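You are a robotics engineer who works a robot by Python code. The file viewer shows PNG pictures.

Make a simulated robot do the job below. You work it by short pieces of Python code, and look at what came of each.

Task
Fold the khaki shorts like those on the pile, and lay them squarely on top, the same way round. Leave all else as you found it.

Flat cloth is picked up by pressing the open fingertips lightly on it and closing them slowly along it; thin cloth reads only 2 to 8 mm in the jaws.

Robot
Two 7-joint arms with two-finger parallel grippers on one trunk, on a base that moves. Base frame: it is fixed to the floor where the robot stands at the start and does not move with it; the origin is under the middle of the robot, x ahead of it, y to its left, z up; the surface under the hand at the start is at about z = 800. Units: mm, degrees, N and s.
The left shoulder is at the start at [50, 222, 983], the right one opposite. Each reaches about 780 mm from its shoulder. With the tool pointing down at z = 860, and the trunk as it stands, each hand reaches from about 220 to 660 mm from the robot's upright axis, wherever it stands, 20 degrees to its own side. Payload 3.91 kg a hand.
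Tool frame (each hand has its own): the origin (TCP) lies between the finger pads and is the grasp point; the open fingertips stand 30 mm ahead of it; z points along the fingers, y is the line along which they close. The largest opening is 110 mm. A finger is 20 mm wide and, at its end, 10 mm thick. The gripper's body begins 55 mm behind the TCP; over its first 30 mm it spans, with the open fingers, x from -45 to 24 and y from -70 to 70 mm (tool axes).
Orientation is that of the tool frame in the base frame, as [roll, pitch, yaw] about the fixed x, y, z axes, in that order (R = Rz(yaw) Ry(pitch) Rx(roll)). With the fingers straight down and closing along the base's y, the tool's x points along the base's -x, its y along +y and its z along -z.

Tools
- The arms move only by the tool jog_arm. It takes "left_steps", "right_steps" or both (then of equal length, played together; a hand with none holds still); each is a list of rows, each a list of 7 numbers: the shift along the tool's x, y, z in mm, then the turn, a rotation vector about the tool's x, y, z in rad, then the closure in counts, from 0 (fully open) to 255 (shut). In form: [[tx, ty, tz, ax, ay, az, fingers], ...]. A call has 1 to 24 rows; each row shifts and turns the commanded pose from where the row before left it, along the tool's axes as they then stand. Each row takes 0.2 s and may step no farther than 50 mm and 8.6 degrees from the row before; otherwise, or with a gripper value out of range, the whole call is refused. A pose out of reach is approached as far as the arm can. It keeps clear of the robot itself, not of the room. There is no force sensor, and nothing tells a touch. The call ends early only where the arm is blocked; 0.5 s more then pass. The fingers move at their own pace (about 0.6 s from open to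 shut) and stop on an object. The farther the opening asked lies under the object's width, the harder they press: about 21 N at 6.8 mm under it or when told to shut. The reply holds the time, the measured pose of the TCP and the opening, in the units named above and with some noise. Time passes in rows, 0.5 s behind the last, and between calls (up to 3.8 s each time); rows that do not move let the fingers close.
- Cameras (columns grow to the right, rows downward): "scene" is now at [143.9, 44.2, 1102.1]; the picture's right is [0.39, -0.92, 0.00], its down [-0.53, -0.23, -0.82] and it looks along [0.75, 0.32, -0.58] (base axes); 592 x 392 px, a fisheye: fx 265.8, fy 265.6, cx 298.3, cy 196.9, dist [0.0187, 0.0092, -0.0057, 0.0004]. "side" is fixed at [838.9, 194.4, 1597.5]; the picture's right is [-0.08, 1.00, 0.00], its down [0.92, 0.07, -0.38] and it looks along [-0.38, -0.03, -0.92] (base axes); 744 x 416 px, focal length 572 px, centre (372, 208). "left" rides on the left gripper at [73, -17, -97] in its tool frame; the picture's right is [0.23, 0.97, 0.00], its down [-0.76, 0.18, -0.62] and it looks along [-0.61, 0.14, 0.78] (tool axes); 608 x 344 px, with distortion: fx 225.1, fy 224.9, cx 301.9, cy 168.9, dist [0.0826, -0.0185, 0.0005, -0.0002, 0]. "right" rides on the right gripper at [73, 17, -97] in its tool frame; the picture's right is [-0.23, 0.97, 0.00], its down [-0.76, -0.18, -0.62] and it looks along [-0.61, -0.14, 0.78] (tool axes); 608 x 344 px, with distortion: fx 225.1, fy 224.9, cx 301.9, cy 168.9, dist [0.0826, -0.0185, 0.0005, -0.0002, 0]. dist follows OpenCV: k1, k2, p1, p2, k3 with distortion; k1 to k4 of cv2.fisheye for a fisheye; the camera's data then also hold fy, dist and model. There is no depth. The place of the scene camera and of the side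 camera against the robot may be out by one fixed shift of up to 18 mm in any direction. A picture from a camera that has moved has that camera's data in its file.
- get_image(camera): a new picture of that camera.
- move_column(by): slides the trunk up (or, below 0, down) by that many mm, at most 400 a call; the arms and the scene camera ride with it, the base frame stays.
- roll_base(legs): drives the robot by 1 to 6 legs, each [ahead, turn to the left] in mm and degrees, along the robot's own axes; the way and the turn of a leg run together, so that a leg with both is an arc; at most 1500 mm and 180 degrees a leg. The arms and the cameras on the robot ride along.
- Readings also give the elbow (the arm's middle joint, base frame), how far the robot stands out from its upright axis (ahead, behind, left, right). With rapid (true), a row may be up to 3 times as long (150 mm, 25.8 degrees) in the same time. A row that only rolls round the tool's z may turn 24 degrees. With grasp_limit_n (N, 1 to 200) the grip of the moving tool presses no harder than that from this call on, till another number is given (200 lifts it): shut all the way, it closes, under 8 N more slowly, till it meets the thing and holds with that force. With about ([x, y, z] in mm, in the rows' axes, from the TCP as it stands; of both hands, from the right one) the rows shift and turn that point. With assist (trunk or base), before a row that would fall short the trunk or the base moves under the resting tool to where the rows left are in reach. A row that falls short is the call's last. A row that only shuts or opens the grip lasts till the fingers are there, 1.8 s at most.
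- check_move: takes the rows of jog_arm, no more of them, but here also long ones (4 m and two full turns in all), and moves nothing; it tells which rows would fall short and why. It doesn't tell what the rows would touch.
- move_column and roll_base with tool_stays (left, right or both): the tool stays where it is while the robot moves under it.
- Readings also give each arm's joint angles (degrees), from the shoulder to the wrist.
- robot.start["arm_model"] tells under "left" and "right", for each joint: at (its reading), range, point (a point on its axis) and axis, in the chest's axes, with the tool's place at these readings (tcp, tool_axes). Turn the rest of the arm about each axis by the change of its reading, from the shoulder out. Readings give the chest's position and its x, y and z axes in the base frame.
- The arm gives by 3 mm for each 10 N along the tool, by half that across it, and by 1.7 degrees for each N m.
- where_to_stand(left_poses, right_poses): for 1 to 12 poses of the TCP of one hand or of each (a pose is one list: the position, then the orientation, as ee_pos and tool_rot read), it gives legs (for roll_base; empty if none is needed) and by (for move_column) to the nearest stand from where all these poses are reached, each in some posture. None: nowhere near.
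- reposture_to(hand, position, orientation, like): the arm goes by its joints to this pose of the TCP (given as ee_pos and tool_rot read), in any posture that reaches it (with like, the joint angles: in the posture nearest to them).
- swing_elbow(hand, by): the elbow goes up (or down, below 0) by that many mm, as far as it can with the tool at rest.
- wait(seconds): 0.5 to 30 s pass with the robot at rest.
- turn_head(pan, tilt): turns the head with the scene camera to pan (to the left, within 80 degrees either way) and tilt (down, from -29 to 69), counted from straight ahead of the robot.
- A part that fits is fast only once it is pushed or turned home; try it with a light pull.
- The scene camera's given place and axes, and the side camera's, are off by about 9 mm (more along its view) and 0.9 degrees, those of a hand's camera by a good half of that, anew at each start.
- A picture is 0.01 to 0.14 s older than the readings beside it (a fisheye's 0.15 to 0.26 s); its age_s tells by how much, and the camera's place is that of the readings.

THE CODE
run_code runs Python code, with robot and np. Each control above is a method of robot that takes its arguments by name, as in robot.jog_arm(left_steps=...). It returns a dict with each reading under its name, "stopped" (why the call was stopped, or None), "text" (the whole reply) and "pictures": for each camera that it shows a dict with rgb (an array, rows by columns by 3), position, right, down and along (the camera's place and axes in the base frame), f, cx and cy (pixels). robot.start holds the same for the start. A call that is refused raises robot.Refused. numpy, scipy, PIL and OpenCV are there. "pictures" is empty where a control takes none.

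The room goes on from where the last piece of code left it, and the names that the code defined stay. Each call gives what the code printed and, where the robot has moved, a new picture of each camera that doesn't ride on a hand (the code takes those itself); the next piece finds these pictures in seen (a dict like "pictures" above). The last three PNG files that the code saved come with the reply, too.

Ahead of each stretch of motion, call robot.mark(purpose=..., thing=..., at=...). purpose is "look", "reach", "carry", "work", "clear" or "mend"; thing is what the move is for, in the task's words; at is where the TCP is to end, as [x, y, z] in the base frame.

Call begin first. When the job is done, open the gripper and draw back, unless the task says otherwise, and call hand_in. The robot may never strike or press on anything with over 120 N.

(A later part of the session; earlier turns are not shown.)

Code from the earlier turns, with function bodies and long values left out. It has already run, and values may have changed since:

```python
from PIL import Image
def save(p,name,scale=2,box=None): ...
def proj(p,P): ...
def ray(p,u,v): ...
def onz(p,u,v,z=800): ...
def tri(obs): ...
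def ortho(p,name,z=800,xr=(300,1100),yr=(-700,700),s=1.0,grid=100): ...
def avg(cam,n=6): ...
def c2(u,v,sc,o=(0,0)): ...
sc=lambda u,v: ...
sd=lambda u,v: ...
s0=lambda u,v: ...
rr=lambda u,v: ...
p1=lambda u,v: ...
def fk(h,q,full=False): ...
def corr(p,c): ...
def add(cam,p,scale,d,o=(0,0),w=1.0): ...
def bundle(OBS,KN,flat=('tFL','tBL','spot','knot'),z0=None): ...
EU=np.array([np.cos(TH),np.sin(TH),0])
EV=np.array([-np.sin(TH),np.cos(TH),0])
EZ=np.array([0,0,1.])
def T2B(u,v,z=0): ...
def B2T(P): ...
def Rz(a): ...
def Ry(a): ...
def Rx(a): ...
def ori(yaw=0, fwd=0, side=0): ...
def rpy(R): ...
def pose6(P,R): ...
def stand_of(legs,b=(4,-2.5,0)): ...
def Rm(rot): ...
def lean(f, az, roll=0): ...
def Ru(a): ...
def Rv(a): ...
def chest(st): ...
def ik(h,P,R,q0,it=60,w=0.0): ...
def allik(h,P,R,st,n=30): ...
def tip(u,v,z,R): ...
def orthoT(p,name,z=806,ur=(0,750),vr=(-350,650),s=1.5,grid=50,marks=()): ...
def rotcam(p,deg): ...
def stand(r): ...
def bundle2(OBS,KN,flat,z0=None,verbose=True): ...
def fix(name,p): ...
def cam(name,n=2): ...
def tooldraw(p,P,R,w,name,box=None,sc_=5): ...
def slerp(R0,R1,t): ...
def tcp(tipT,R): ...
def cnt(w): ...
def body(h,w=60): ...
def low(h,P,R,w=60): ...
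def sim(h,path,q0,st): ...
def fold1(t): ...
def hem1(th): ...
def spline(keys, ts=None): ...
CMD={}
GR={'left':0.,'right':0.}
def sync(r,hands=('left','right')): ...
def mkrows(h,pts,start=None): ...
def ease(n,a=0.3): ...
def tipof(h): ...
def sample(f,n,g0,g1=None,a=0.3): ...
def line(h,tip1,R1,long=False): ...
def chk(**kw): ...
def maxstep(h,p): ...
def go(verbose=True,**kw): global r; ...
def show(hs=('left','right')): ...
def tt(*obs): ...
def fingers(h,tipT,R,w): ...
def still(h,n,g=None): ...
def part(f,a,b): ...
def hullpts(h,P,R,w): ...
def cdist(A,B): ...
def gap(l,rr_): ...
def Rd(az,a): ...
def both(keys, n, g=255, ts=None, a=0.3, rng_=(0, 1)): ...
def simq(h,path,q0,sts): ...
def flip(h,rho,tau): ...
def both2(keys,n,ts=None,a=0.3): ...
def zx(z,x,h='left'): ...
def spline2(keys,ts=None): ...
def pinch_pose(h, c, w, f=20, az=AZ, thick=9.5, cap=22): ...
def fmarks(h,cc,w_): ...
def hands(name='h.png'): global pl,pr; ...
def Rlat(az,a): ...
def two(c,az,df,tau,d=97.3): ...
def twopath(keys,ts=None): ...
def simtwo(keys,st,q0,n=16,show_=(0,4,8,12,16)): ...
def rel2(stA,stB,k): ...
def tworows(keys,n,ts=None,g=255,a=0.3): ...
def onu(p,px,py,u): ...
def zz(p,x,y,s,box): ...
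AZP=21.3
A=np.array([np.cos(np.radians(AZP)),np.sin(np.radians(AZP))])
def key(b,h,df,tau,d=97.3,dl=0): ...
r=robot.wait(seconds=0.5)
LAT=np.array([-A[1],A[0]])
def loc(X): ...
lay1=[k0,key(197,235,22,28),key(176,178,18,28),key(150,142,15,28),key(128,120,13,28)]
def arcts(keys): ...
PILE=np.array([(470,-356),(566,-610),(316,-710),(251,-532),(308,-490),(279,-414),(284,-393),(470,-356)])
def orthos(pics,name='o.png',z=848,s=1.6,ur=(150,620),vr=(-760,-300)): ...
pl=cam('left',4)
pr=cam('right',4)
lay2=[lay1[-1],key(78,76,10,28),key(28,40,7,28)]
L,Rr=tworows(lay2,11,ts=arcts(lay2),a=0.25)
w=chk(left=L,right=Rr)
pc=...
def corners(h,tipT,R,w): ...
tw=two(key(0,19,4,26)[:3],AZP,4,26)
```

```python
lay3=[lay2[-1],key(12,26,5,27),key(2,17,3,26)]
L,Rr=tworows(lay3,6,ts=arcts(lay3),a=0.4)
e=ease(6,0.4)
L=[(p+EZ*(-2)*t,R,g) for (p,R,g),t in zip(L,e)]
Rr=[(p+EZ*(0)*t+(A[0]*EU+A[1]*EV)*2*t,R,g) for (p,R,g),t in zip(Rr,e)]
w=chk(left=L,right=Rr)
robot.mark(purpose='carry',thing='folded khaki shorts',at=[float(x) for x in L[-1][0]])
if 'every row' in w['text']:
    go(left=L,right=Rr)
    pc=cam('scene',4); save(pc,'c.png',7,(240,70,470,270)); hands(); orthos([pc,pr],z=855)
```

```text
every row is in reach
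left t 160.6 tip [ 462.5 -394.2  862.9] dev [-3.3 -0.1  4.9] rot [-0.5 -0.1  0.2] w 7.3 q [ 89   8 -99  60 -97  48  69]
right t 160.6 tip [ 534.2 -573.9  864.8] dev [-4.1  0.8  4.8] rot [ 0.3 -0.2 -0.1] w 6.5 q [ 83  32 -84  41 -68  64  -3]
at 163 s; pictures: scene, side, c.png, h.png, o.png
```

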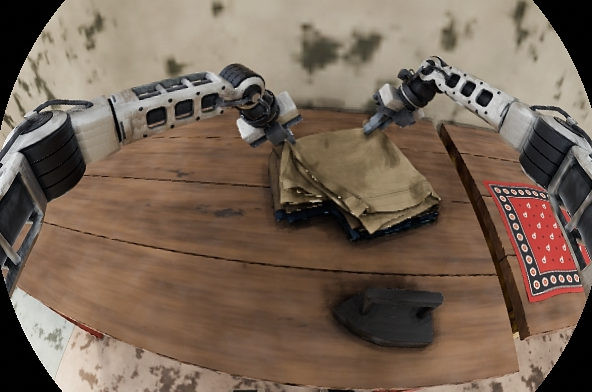

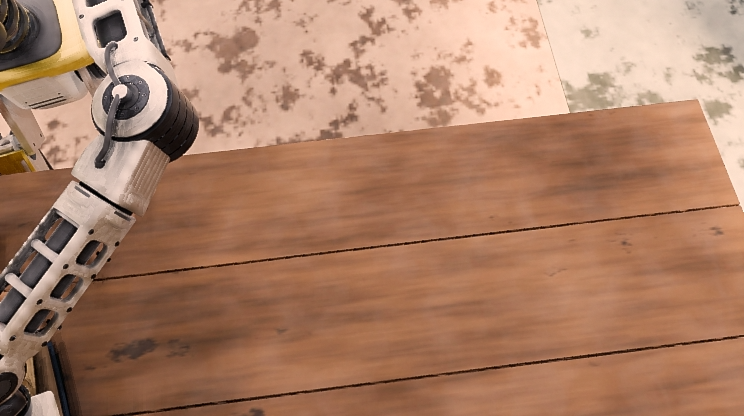

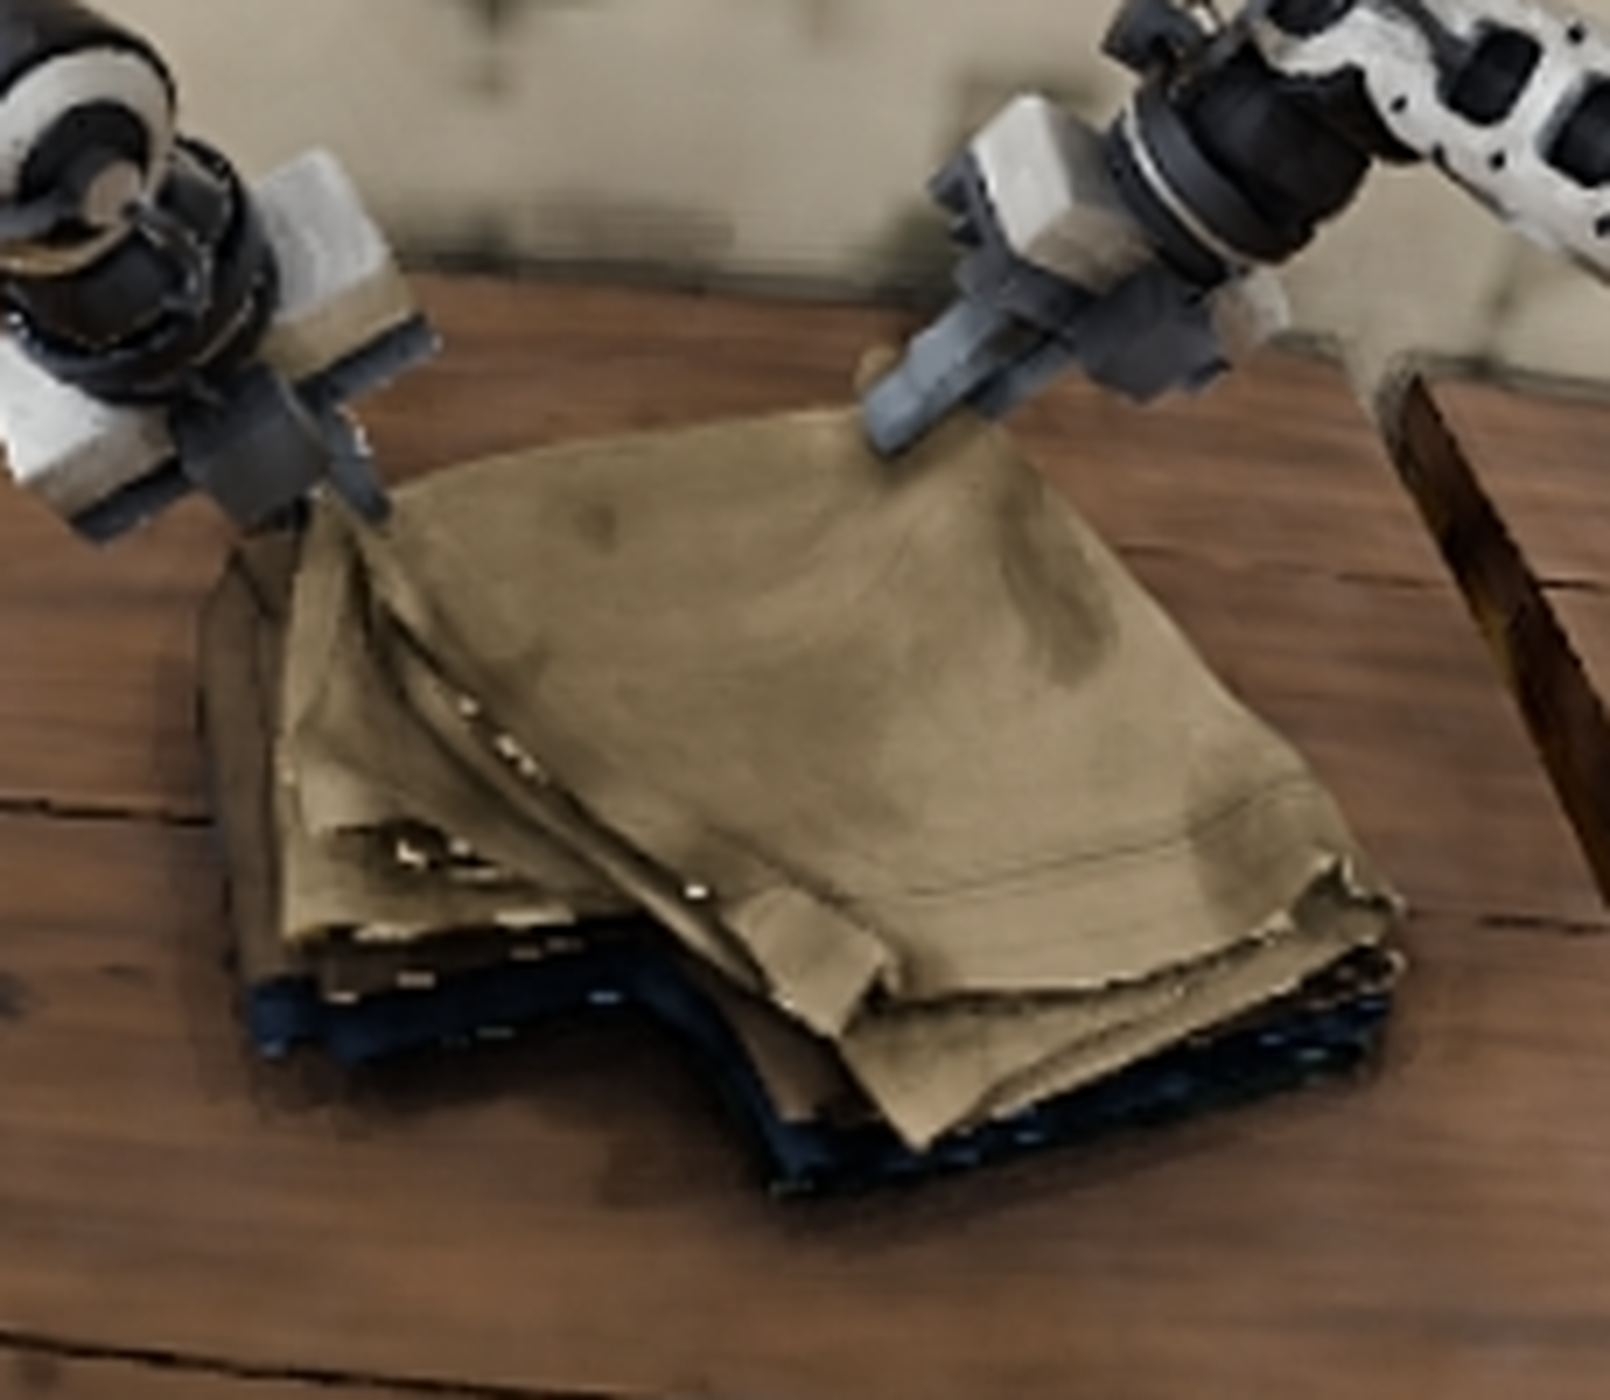

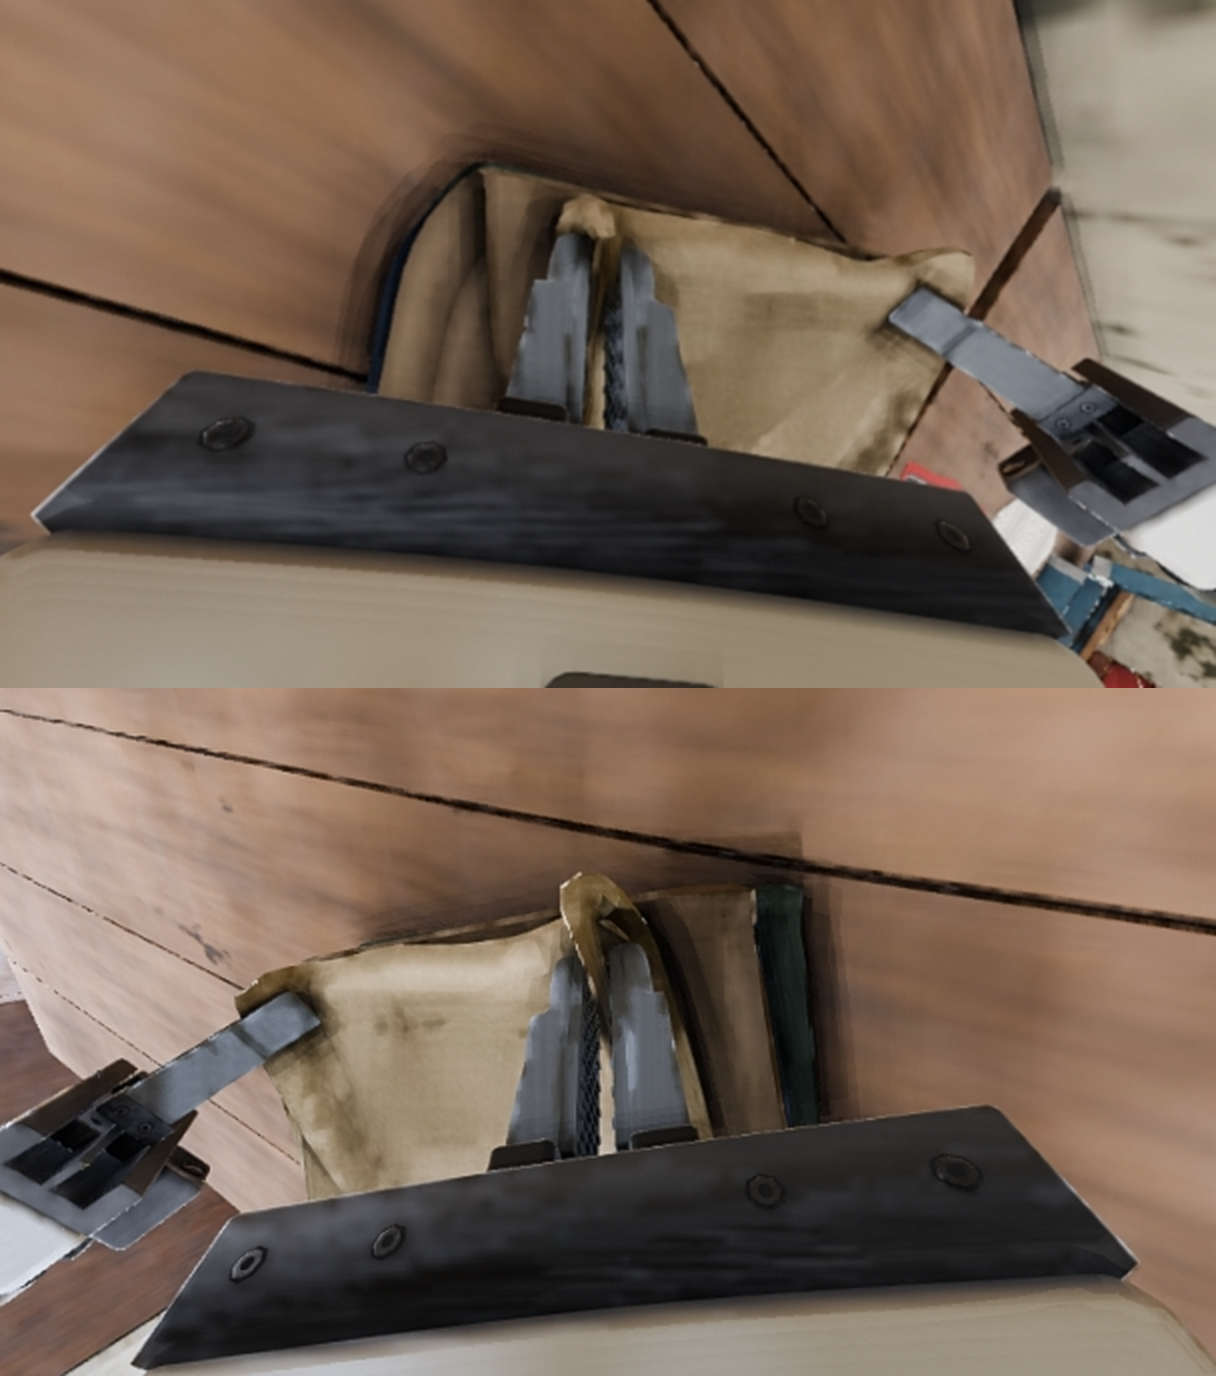

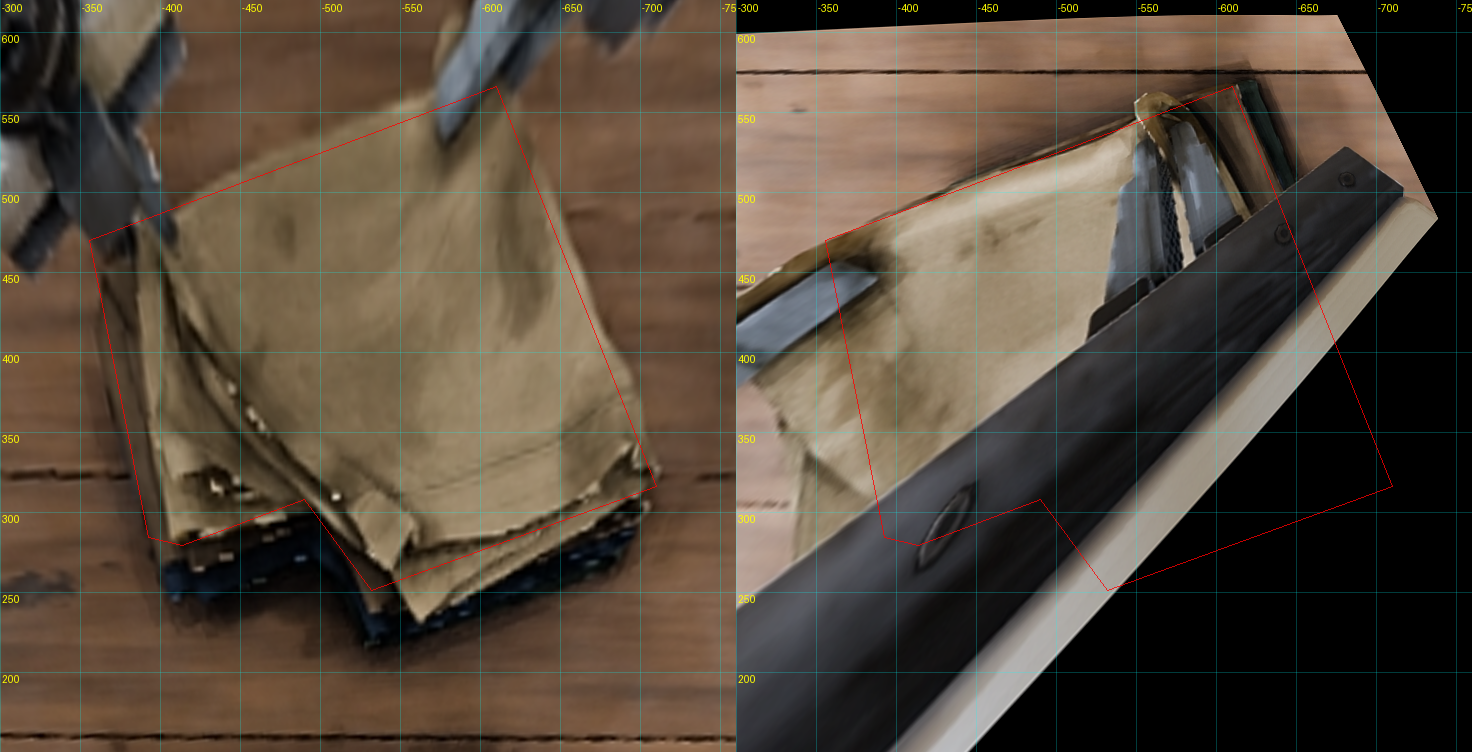

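```python
def relpose(h,c,w,thick=7.5,cap=26,df=3):
    tau=min(cap,np.degrees(np.arcsin(min(1,thick/(w+10))))); sg=1 if h=='left' else -1
    R=Rlat(AZP,df)@Rd(AZP,-sg*tau)@lean(20,AZP,180)
    return T2B(*c)-R@[-10,sg*w/2,30],R
CI={}
for h,sg in(('left',1),('right',-1)):
    P=np.array(r[h+'_ee_pos']); R=CMD[h][1]; CI[h]=B2T(P+R@[-10,sg*3.5,30])+[1.5,0,0]; print(h,np.round(CI[h],1),loc(CI[h]))
ws=[11,16,22,29,36,44,52,59,65,70]
L=[relpose('left',CI['left'],w_)+(cnt(w_),) for w_ in ws]
Rr=[relpose('right',CI['right'],w_*0.9,thick=6.5)+(cnt(w_*0.9),) for w_ in ws]
print(maxstep('left',L),maxstep('right',Rr),gap(L[-1],Rr[-1]))
for h,p,w_ in(('left',L[-1],70),('right',Rr[-1],63),('left',L[1],16),('right',Rr[1],14.4)): print({k:v.tolist() for k,v in corners(h,B2T(p[0]+30*p[1][:,2]),p[1],w_).items()})
w=chk(left=L,right=Rr)
robot.mark(purpose='clear',thing='folded khaki shorts',at=[float(x) for x in L[-1][0]])
if 'every row' in w['text']:
    go(left=L,right=Rr)
    pc=cam('scene',4); save(pc,'c.png',7,(240,70,470,270)); hands(); orthos([pl,pr],z=858)
```

```text
left [ 457.  -401.8  860.8] [-27.  98.  18.]
right [ 525.3 -573.   862.7] [-26. -87.  20.]
(np.float64(5.8), np.float64(5.1)) (np.float64(7.5), np.float64(6.9)) 133.0
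{'inner': [[-27.0, 98.0, 18.0], [-27.0, 88.0, 19.0], [-9.0, 98.0, 26.0], [-9.0, 89.0, 27.0]], 'outer': [[-27.0, 168.0, 11.0], [-27.0, 178.0, 10.0], [-9.0, 168.0, 19.0], [-9.0, 178.0, 18.0]]}
{'inner': [[-26.0, -87.0, 20.0], [-26.0, -77.0, 21.0], [-8.0, -87.0, 27.0], [-8.0, -77.0, 28.0]], 'outer': [[-26.0, -149.0, 14.0], [-26.0, -159.0, 13.0], [-7.0, -150.0, 22.0], [-7.0, -160.0, 21.0]]}
{'inner': [[-27.0, 98.0, 18.0], [-27.0, 88.0, 21.0], [-9.0, 100.0, 25.0], [-9.0, 90.0, 28.0]], 'outer': [[-27.0, 113.0, 13.0], [-27.0, 123.0, 10.0], [-9.0, 115.0, 21.0], [-9.0, 125.0, 18.0]]}
{'inner': [[-26.0, -87.0, 20.0], [-26.0, -77.0, 22.0], [-7.0, -88.0, 27.0], [-8.0, -79.0, 30.0]], 'outer': [[-26.0, -100.0, 16.0], [-26.0, -110.0, 13.0], [-7.0, -102.0, 23.0], [-7.0, -112.0, 21.0]]}
every row is in reach
left t 169.0 tip [ 450.1 -366.   861.8] dev [-2.9 -0.4  0.4] rot [ 0.1 -0.1  0.1] w 69.4 q [  93   -1 -105   51  -97   65   66]
right t 169.0 tip [ 544.  -600.3  864.4] dev [-1.5 -1.2  0.6] rot [ 0.  -0.2  0.1] w 63.6 q [ 91  33 -98  52 -83  60  10]
at 169 s; pictures: scene, side, c.png, h.png, o.png
```

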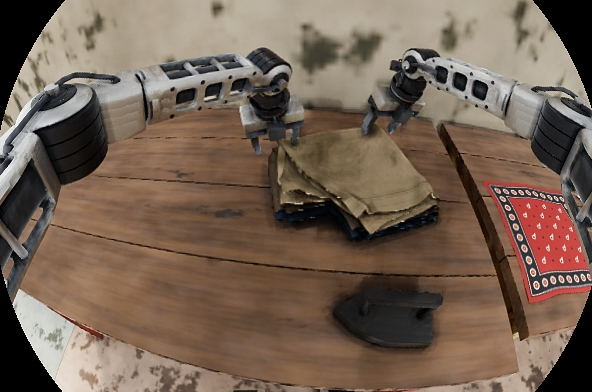

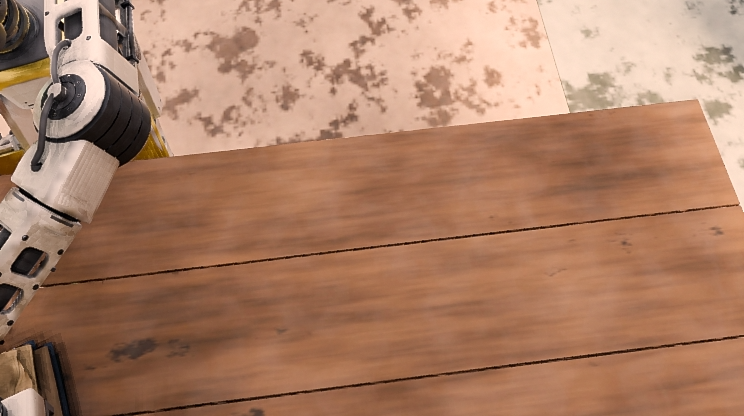

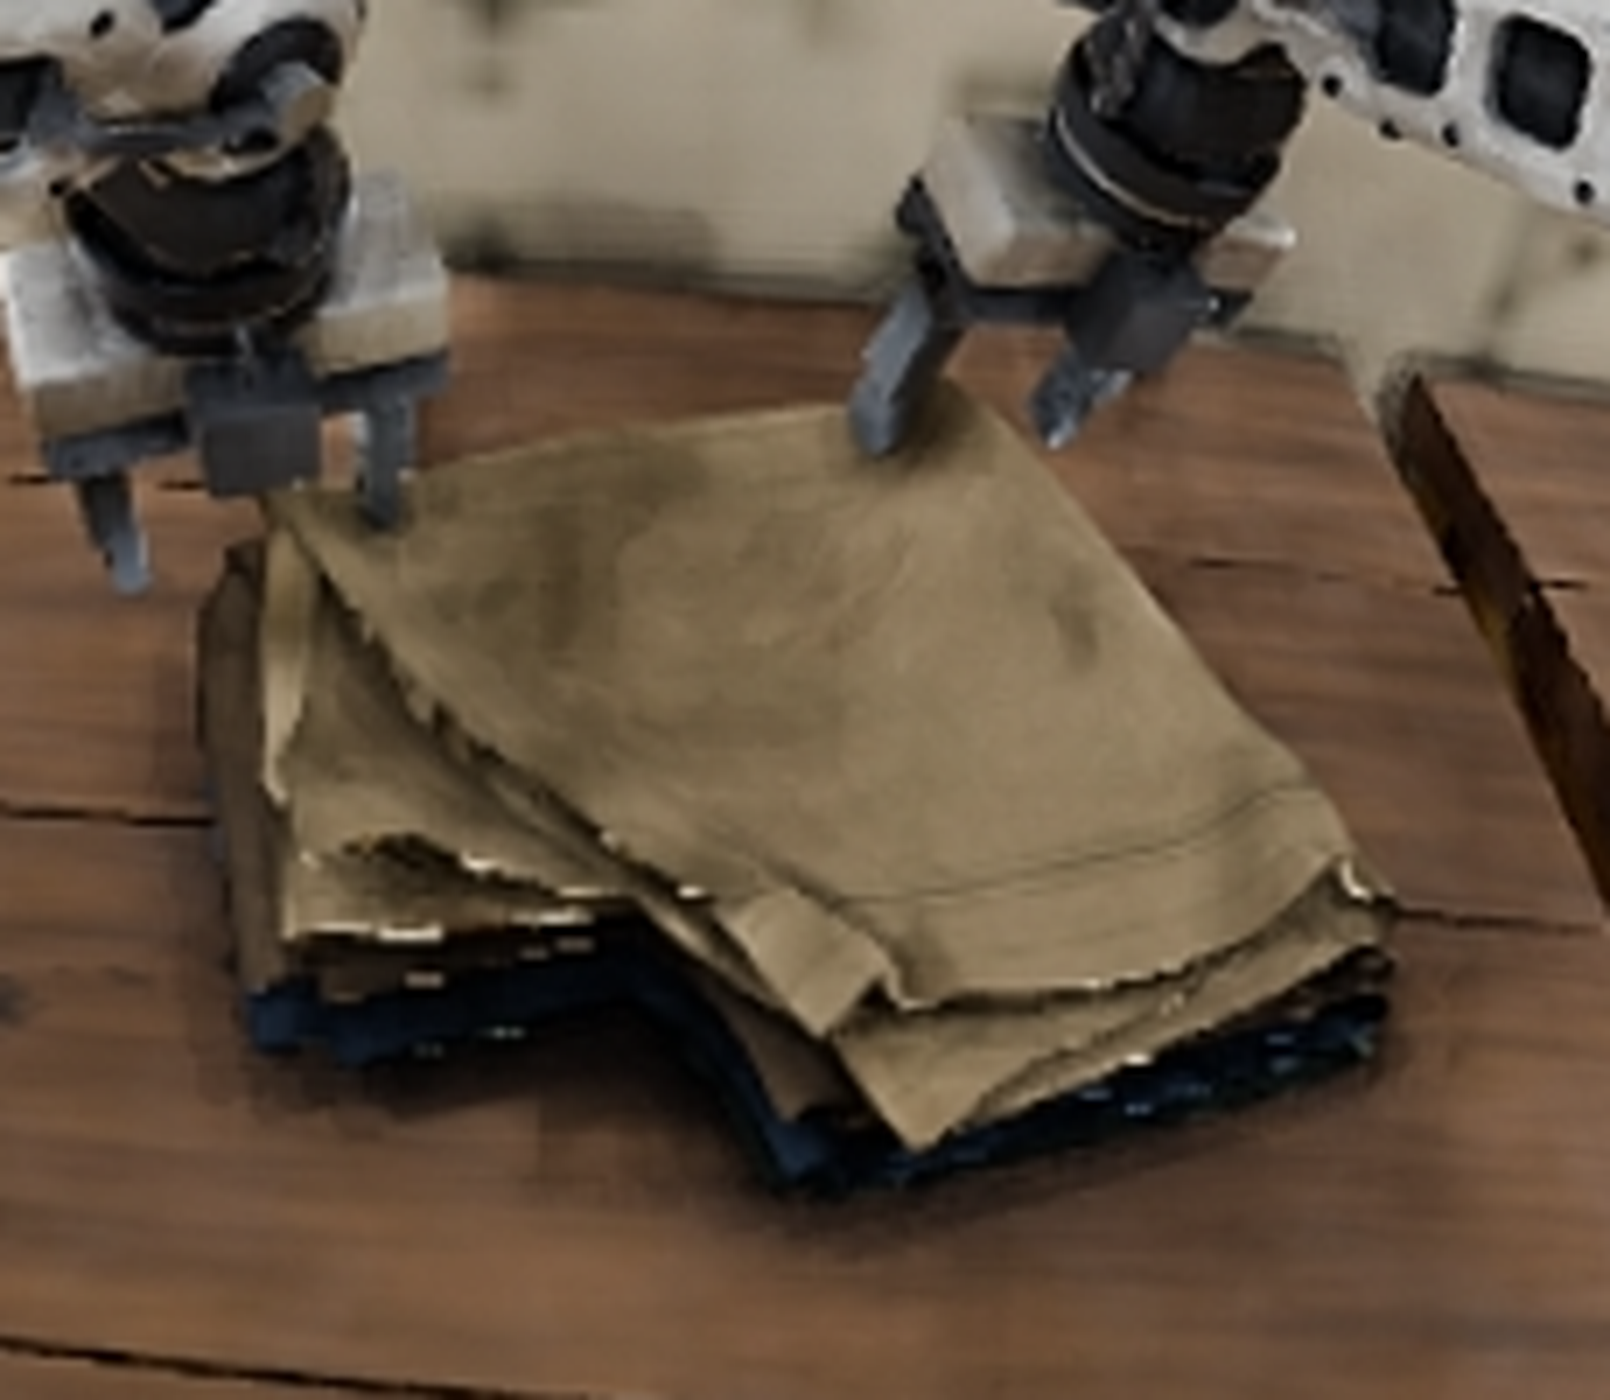

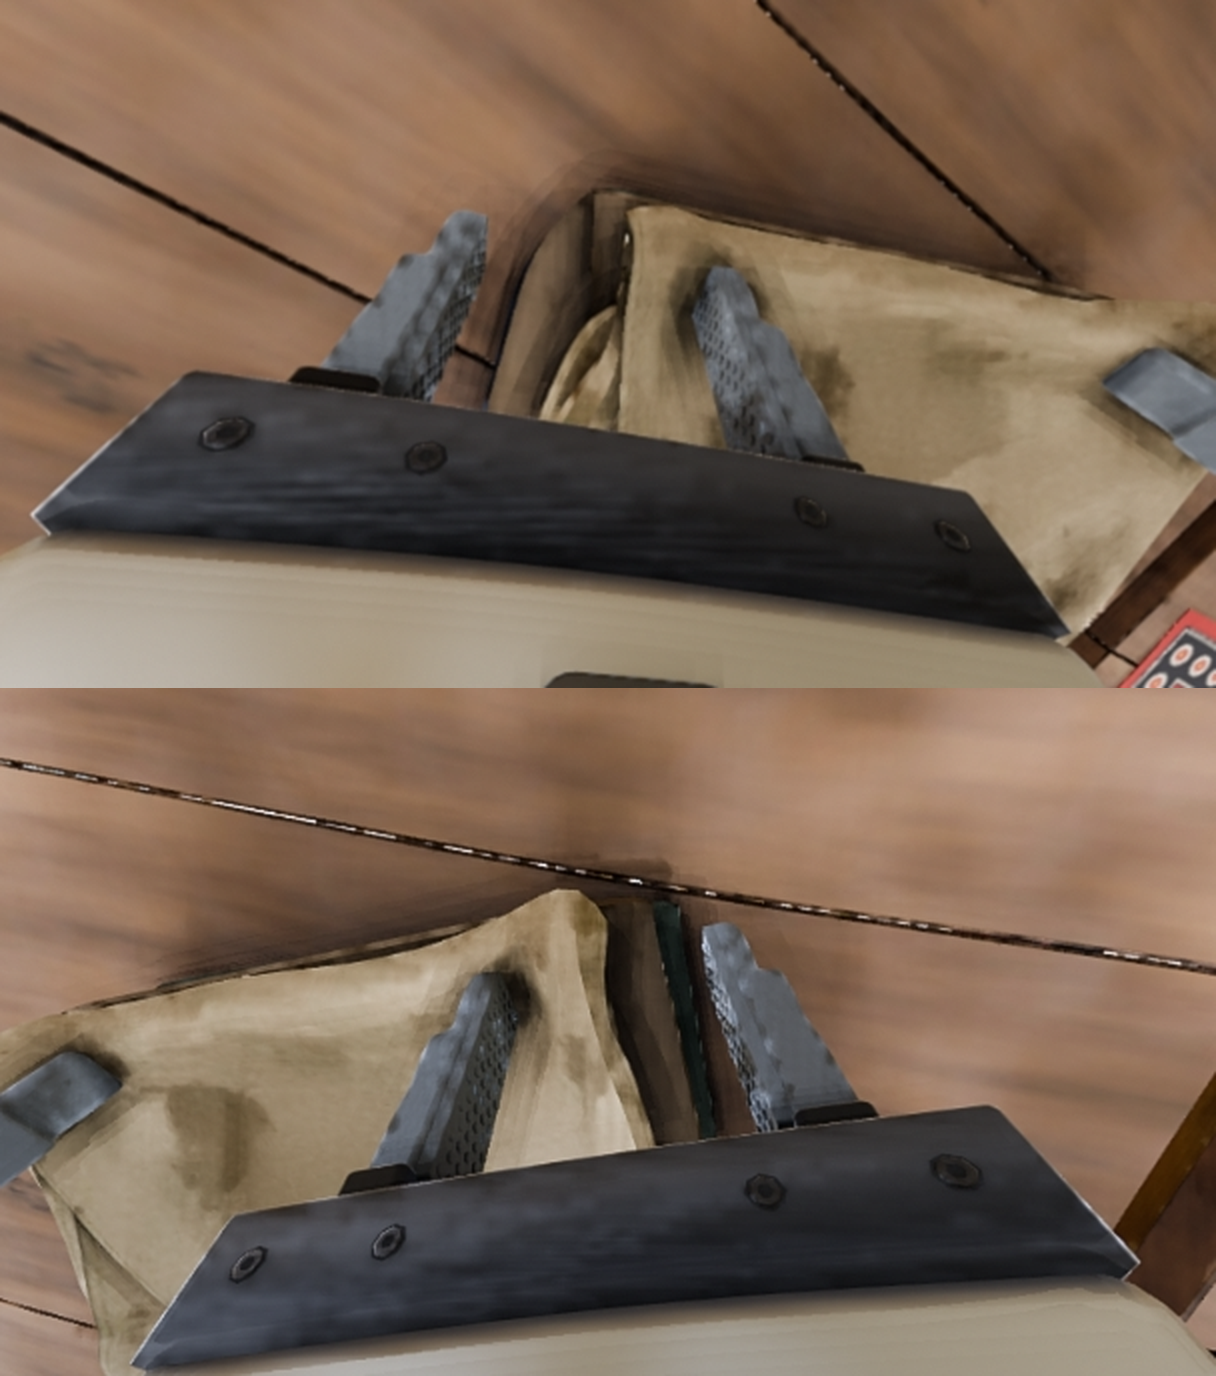

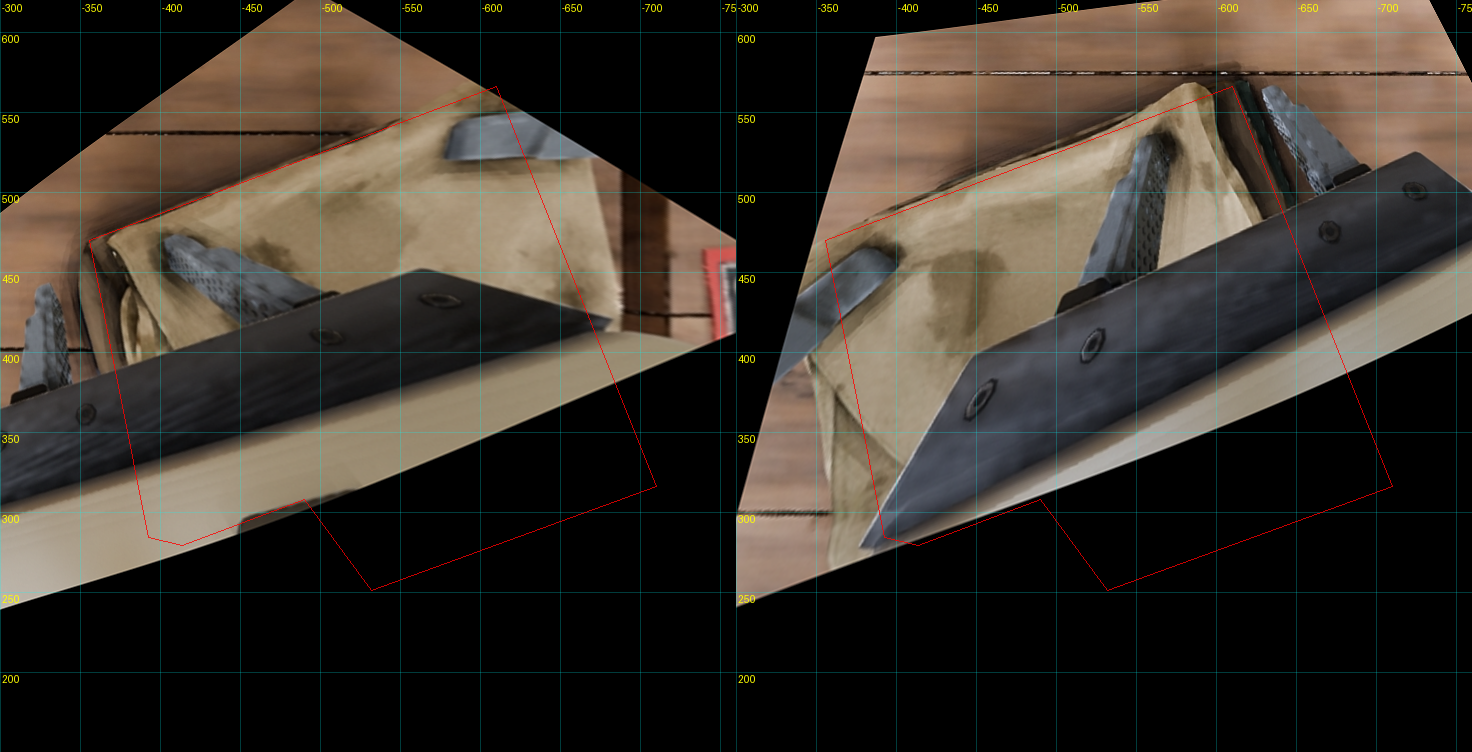

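```python
B_L,B_R,B_C,B_S=cam('left',8),cam('right',8),cam('scene',8),cam('side',8)
save(B_L,'l.png',9,(230,80,400,230)); save(B_R,'r.png',9,(210,85,380,235))
a=Image.fromarray(B_C['rgb']).crop((255,125,355,235)).resize((1000,1100),Image.BICUBIC)
b=Image.fromarray(B_S['rgb']).crop((0,326,70,416)).resize((700,900),Image.BICUBIC)
I=Image.new('RGB',(1700,1100)); I.paste(a,(0,0)); I.paste(b,(1000,0)); I.save('c.png')
print('Lcorner',[ (loc(X),e) for X,e in [tt((B_L,629,208,2),(B_C,2*(240+265/7),2*(70+492/7),2))]])
print('Rcorner',[ (loc(X),e) for X,e in [tt((B_R,575,888-688,2),(B_C,2*(240+950/7),2*(70+378/7),2))]])
```

```text
Lcorner [(array([ -2., 124.,  19.]), array([2.5, 2.5]))]
Rcorner [(array([   6., -123.,   28.]), array([7.2, 7.2]))]
at 169 s; pictures: l.png, r.png, c.png
```

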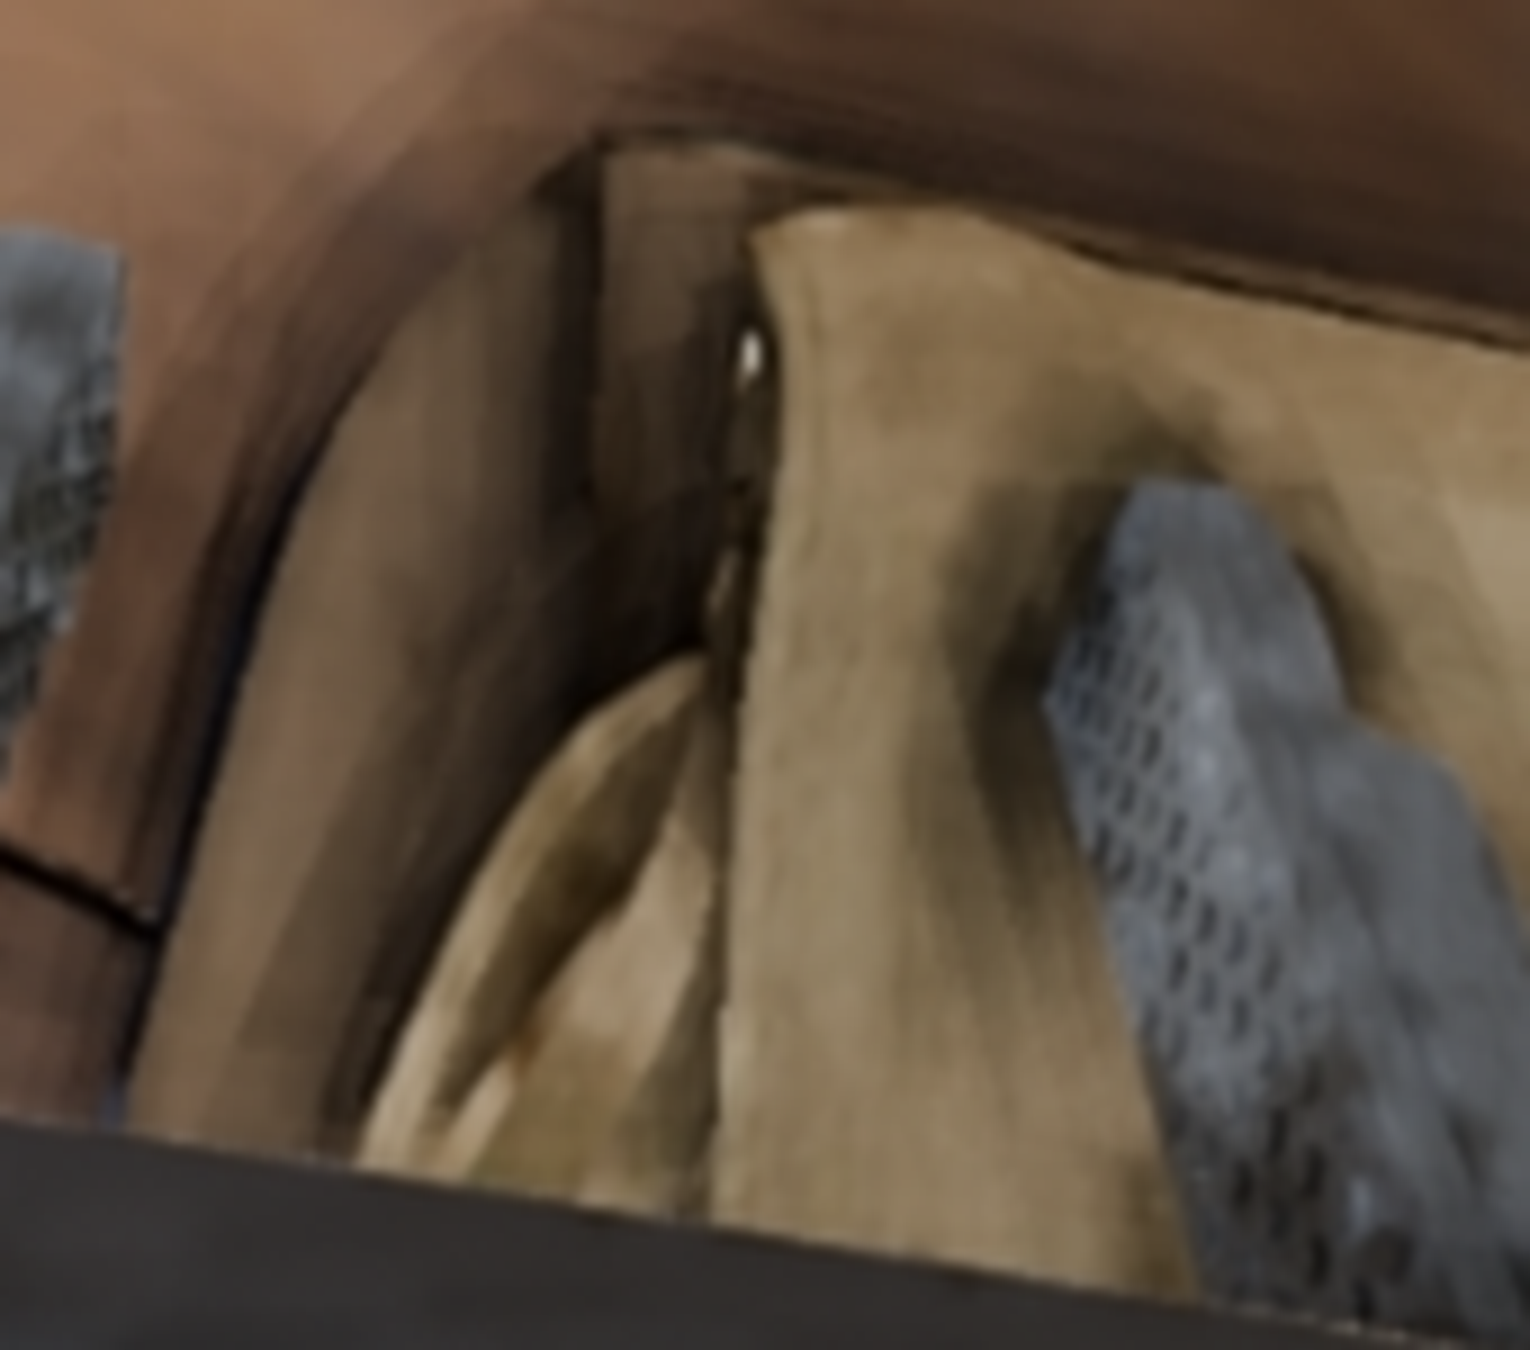

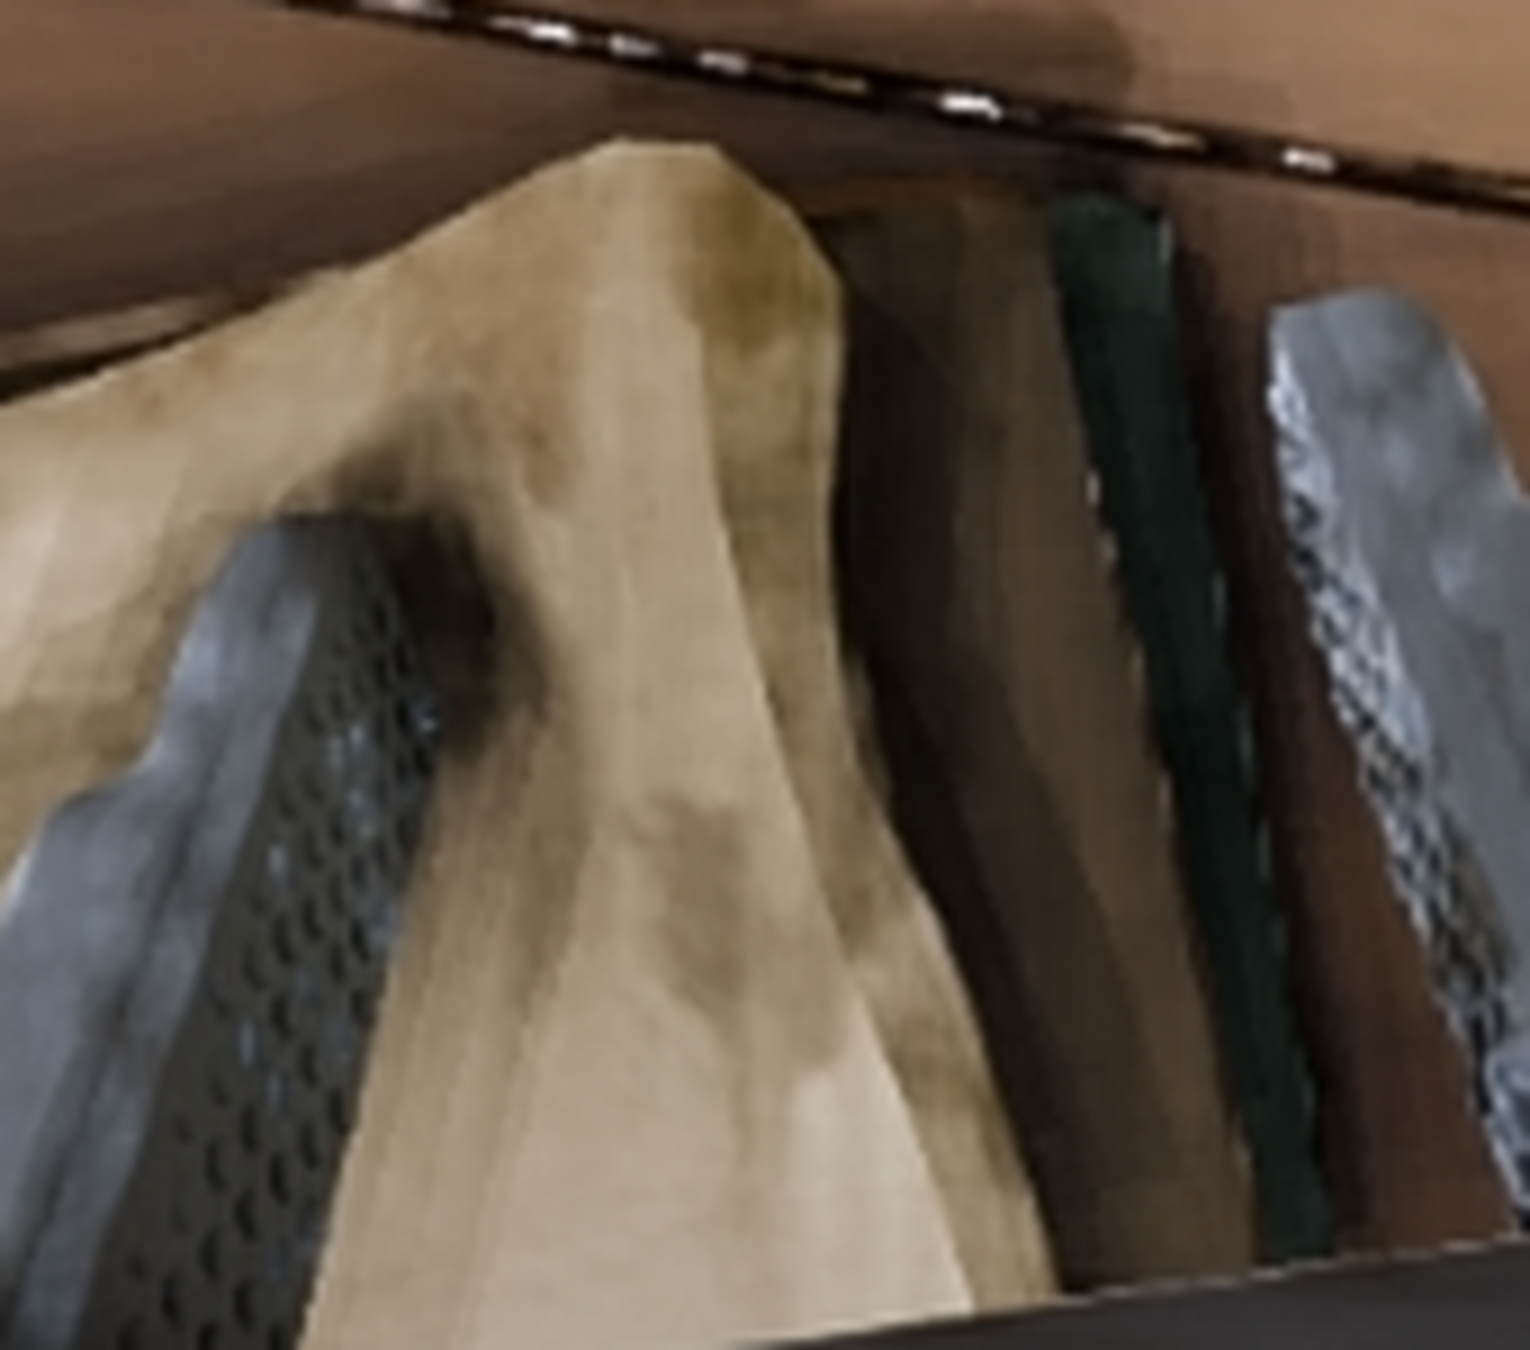

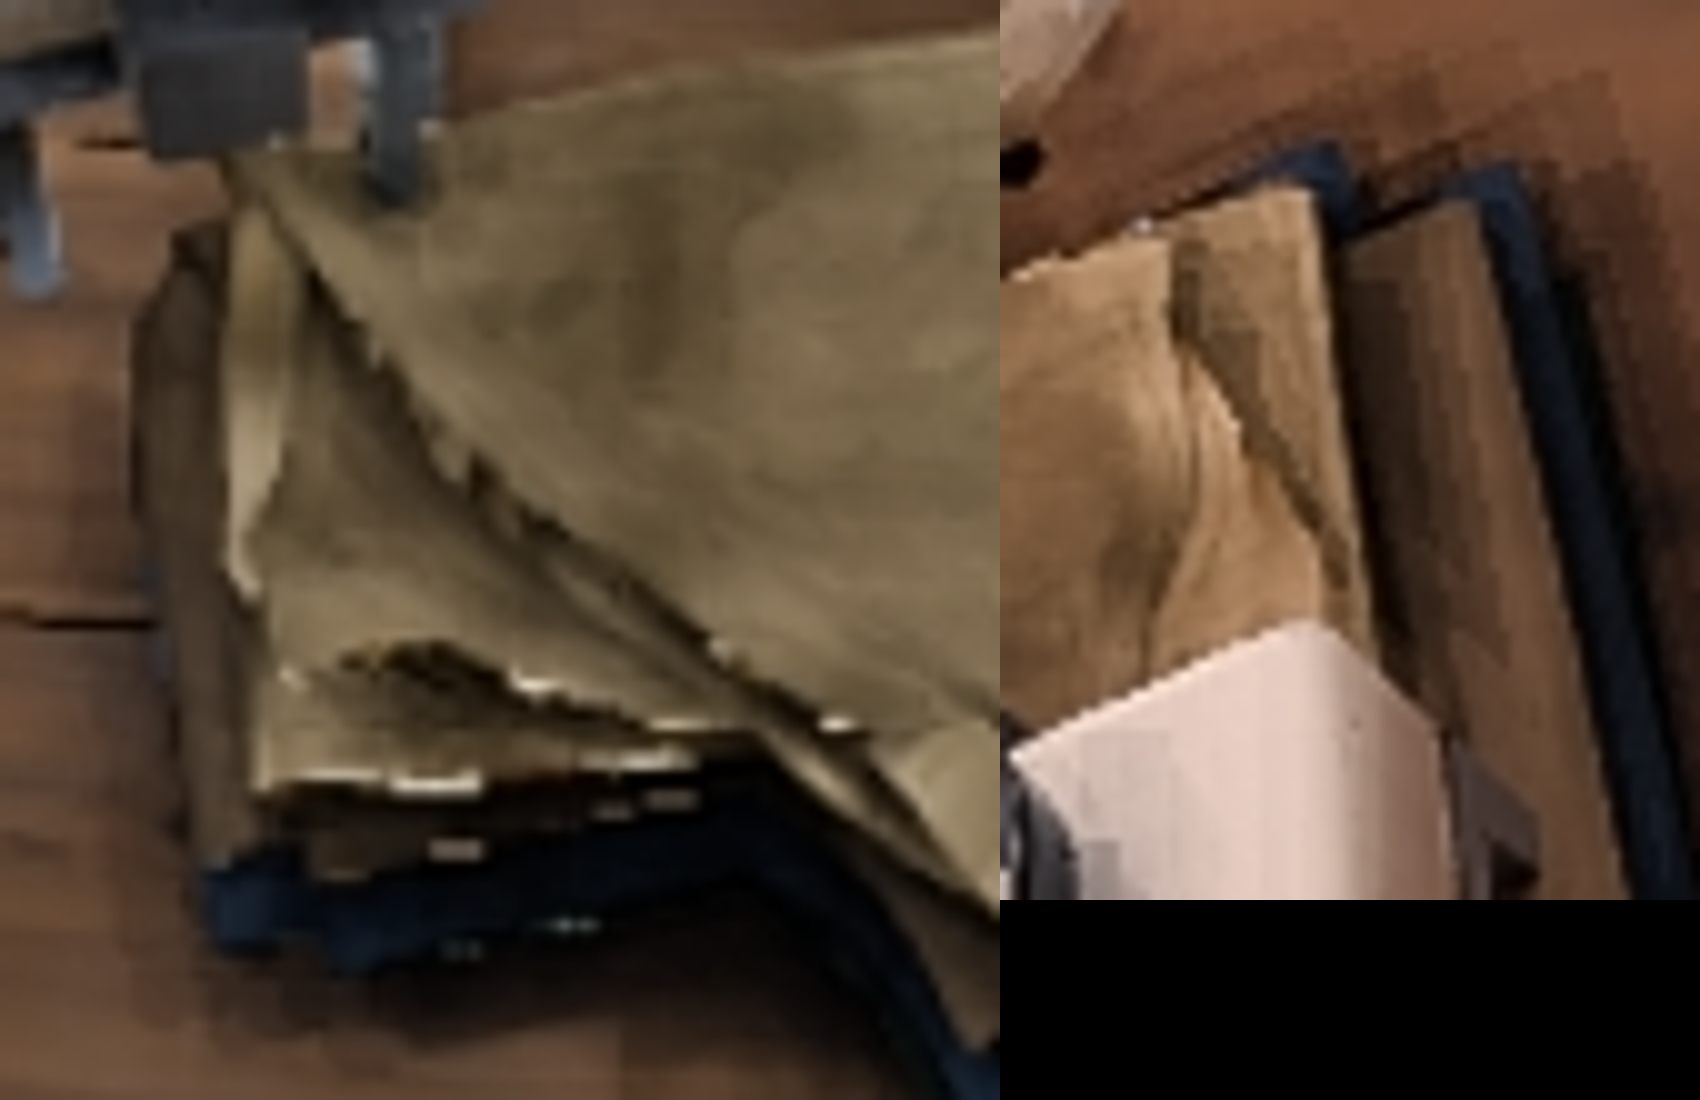

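```python
lv=LAT[0]*EU+LAT[1]*EV
def stroke(h,sg,prof):
    P,R=CMD[h]; return [(P+sg*s*lv+dz*EZ,R,GR[h]) for s,dz in prof]
prof=[(0,-2.5),(1.5,-4.5),(5,-5),(9,-5),(12.5,-5),(14,-4.5)]
L=stroke('left',1,prof); Rr=stroke('right',-1,prof)
w=chk(left=L,right=Rr)
robot.mark(purpose='work',thing='folded khaki shorts',at=[float(x) for x in L[-1][0]])
if 'every row' in w['text']:
    go(left=L,right=Rr)
    pc=cam('scene',4); save(pc,'c.png',7,(240,70,470,270)); hands(); orthos([pl,pr],z=858)
```

```text
every row is in reach
left t 170.5 tip [ 446.4 -352.1  857.1] dev [-1.5  0.5  0.2] rot [-0.3 -0.2  0.1] w 70.6 q [  93    2 -105   55  -98   64   67]
right t 170.5 tip [ 547.8 -611.8  861. ] dev [-2.8  0.4  1.7] rot [ 0.5 -0.   0.2] w 64.2 q [ 90  33 -98  50 -82  60   7]
at 171 s; pictures: scene, side, c.png, h.png, o.png
```

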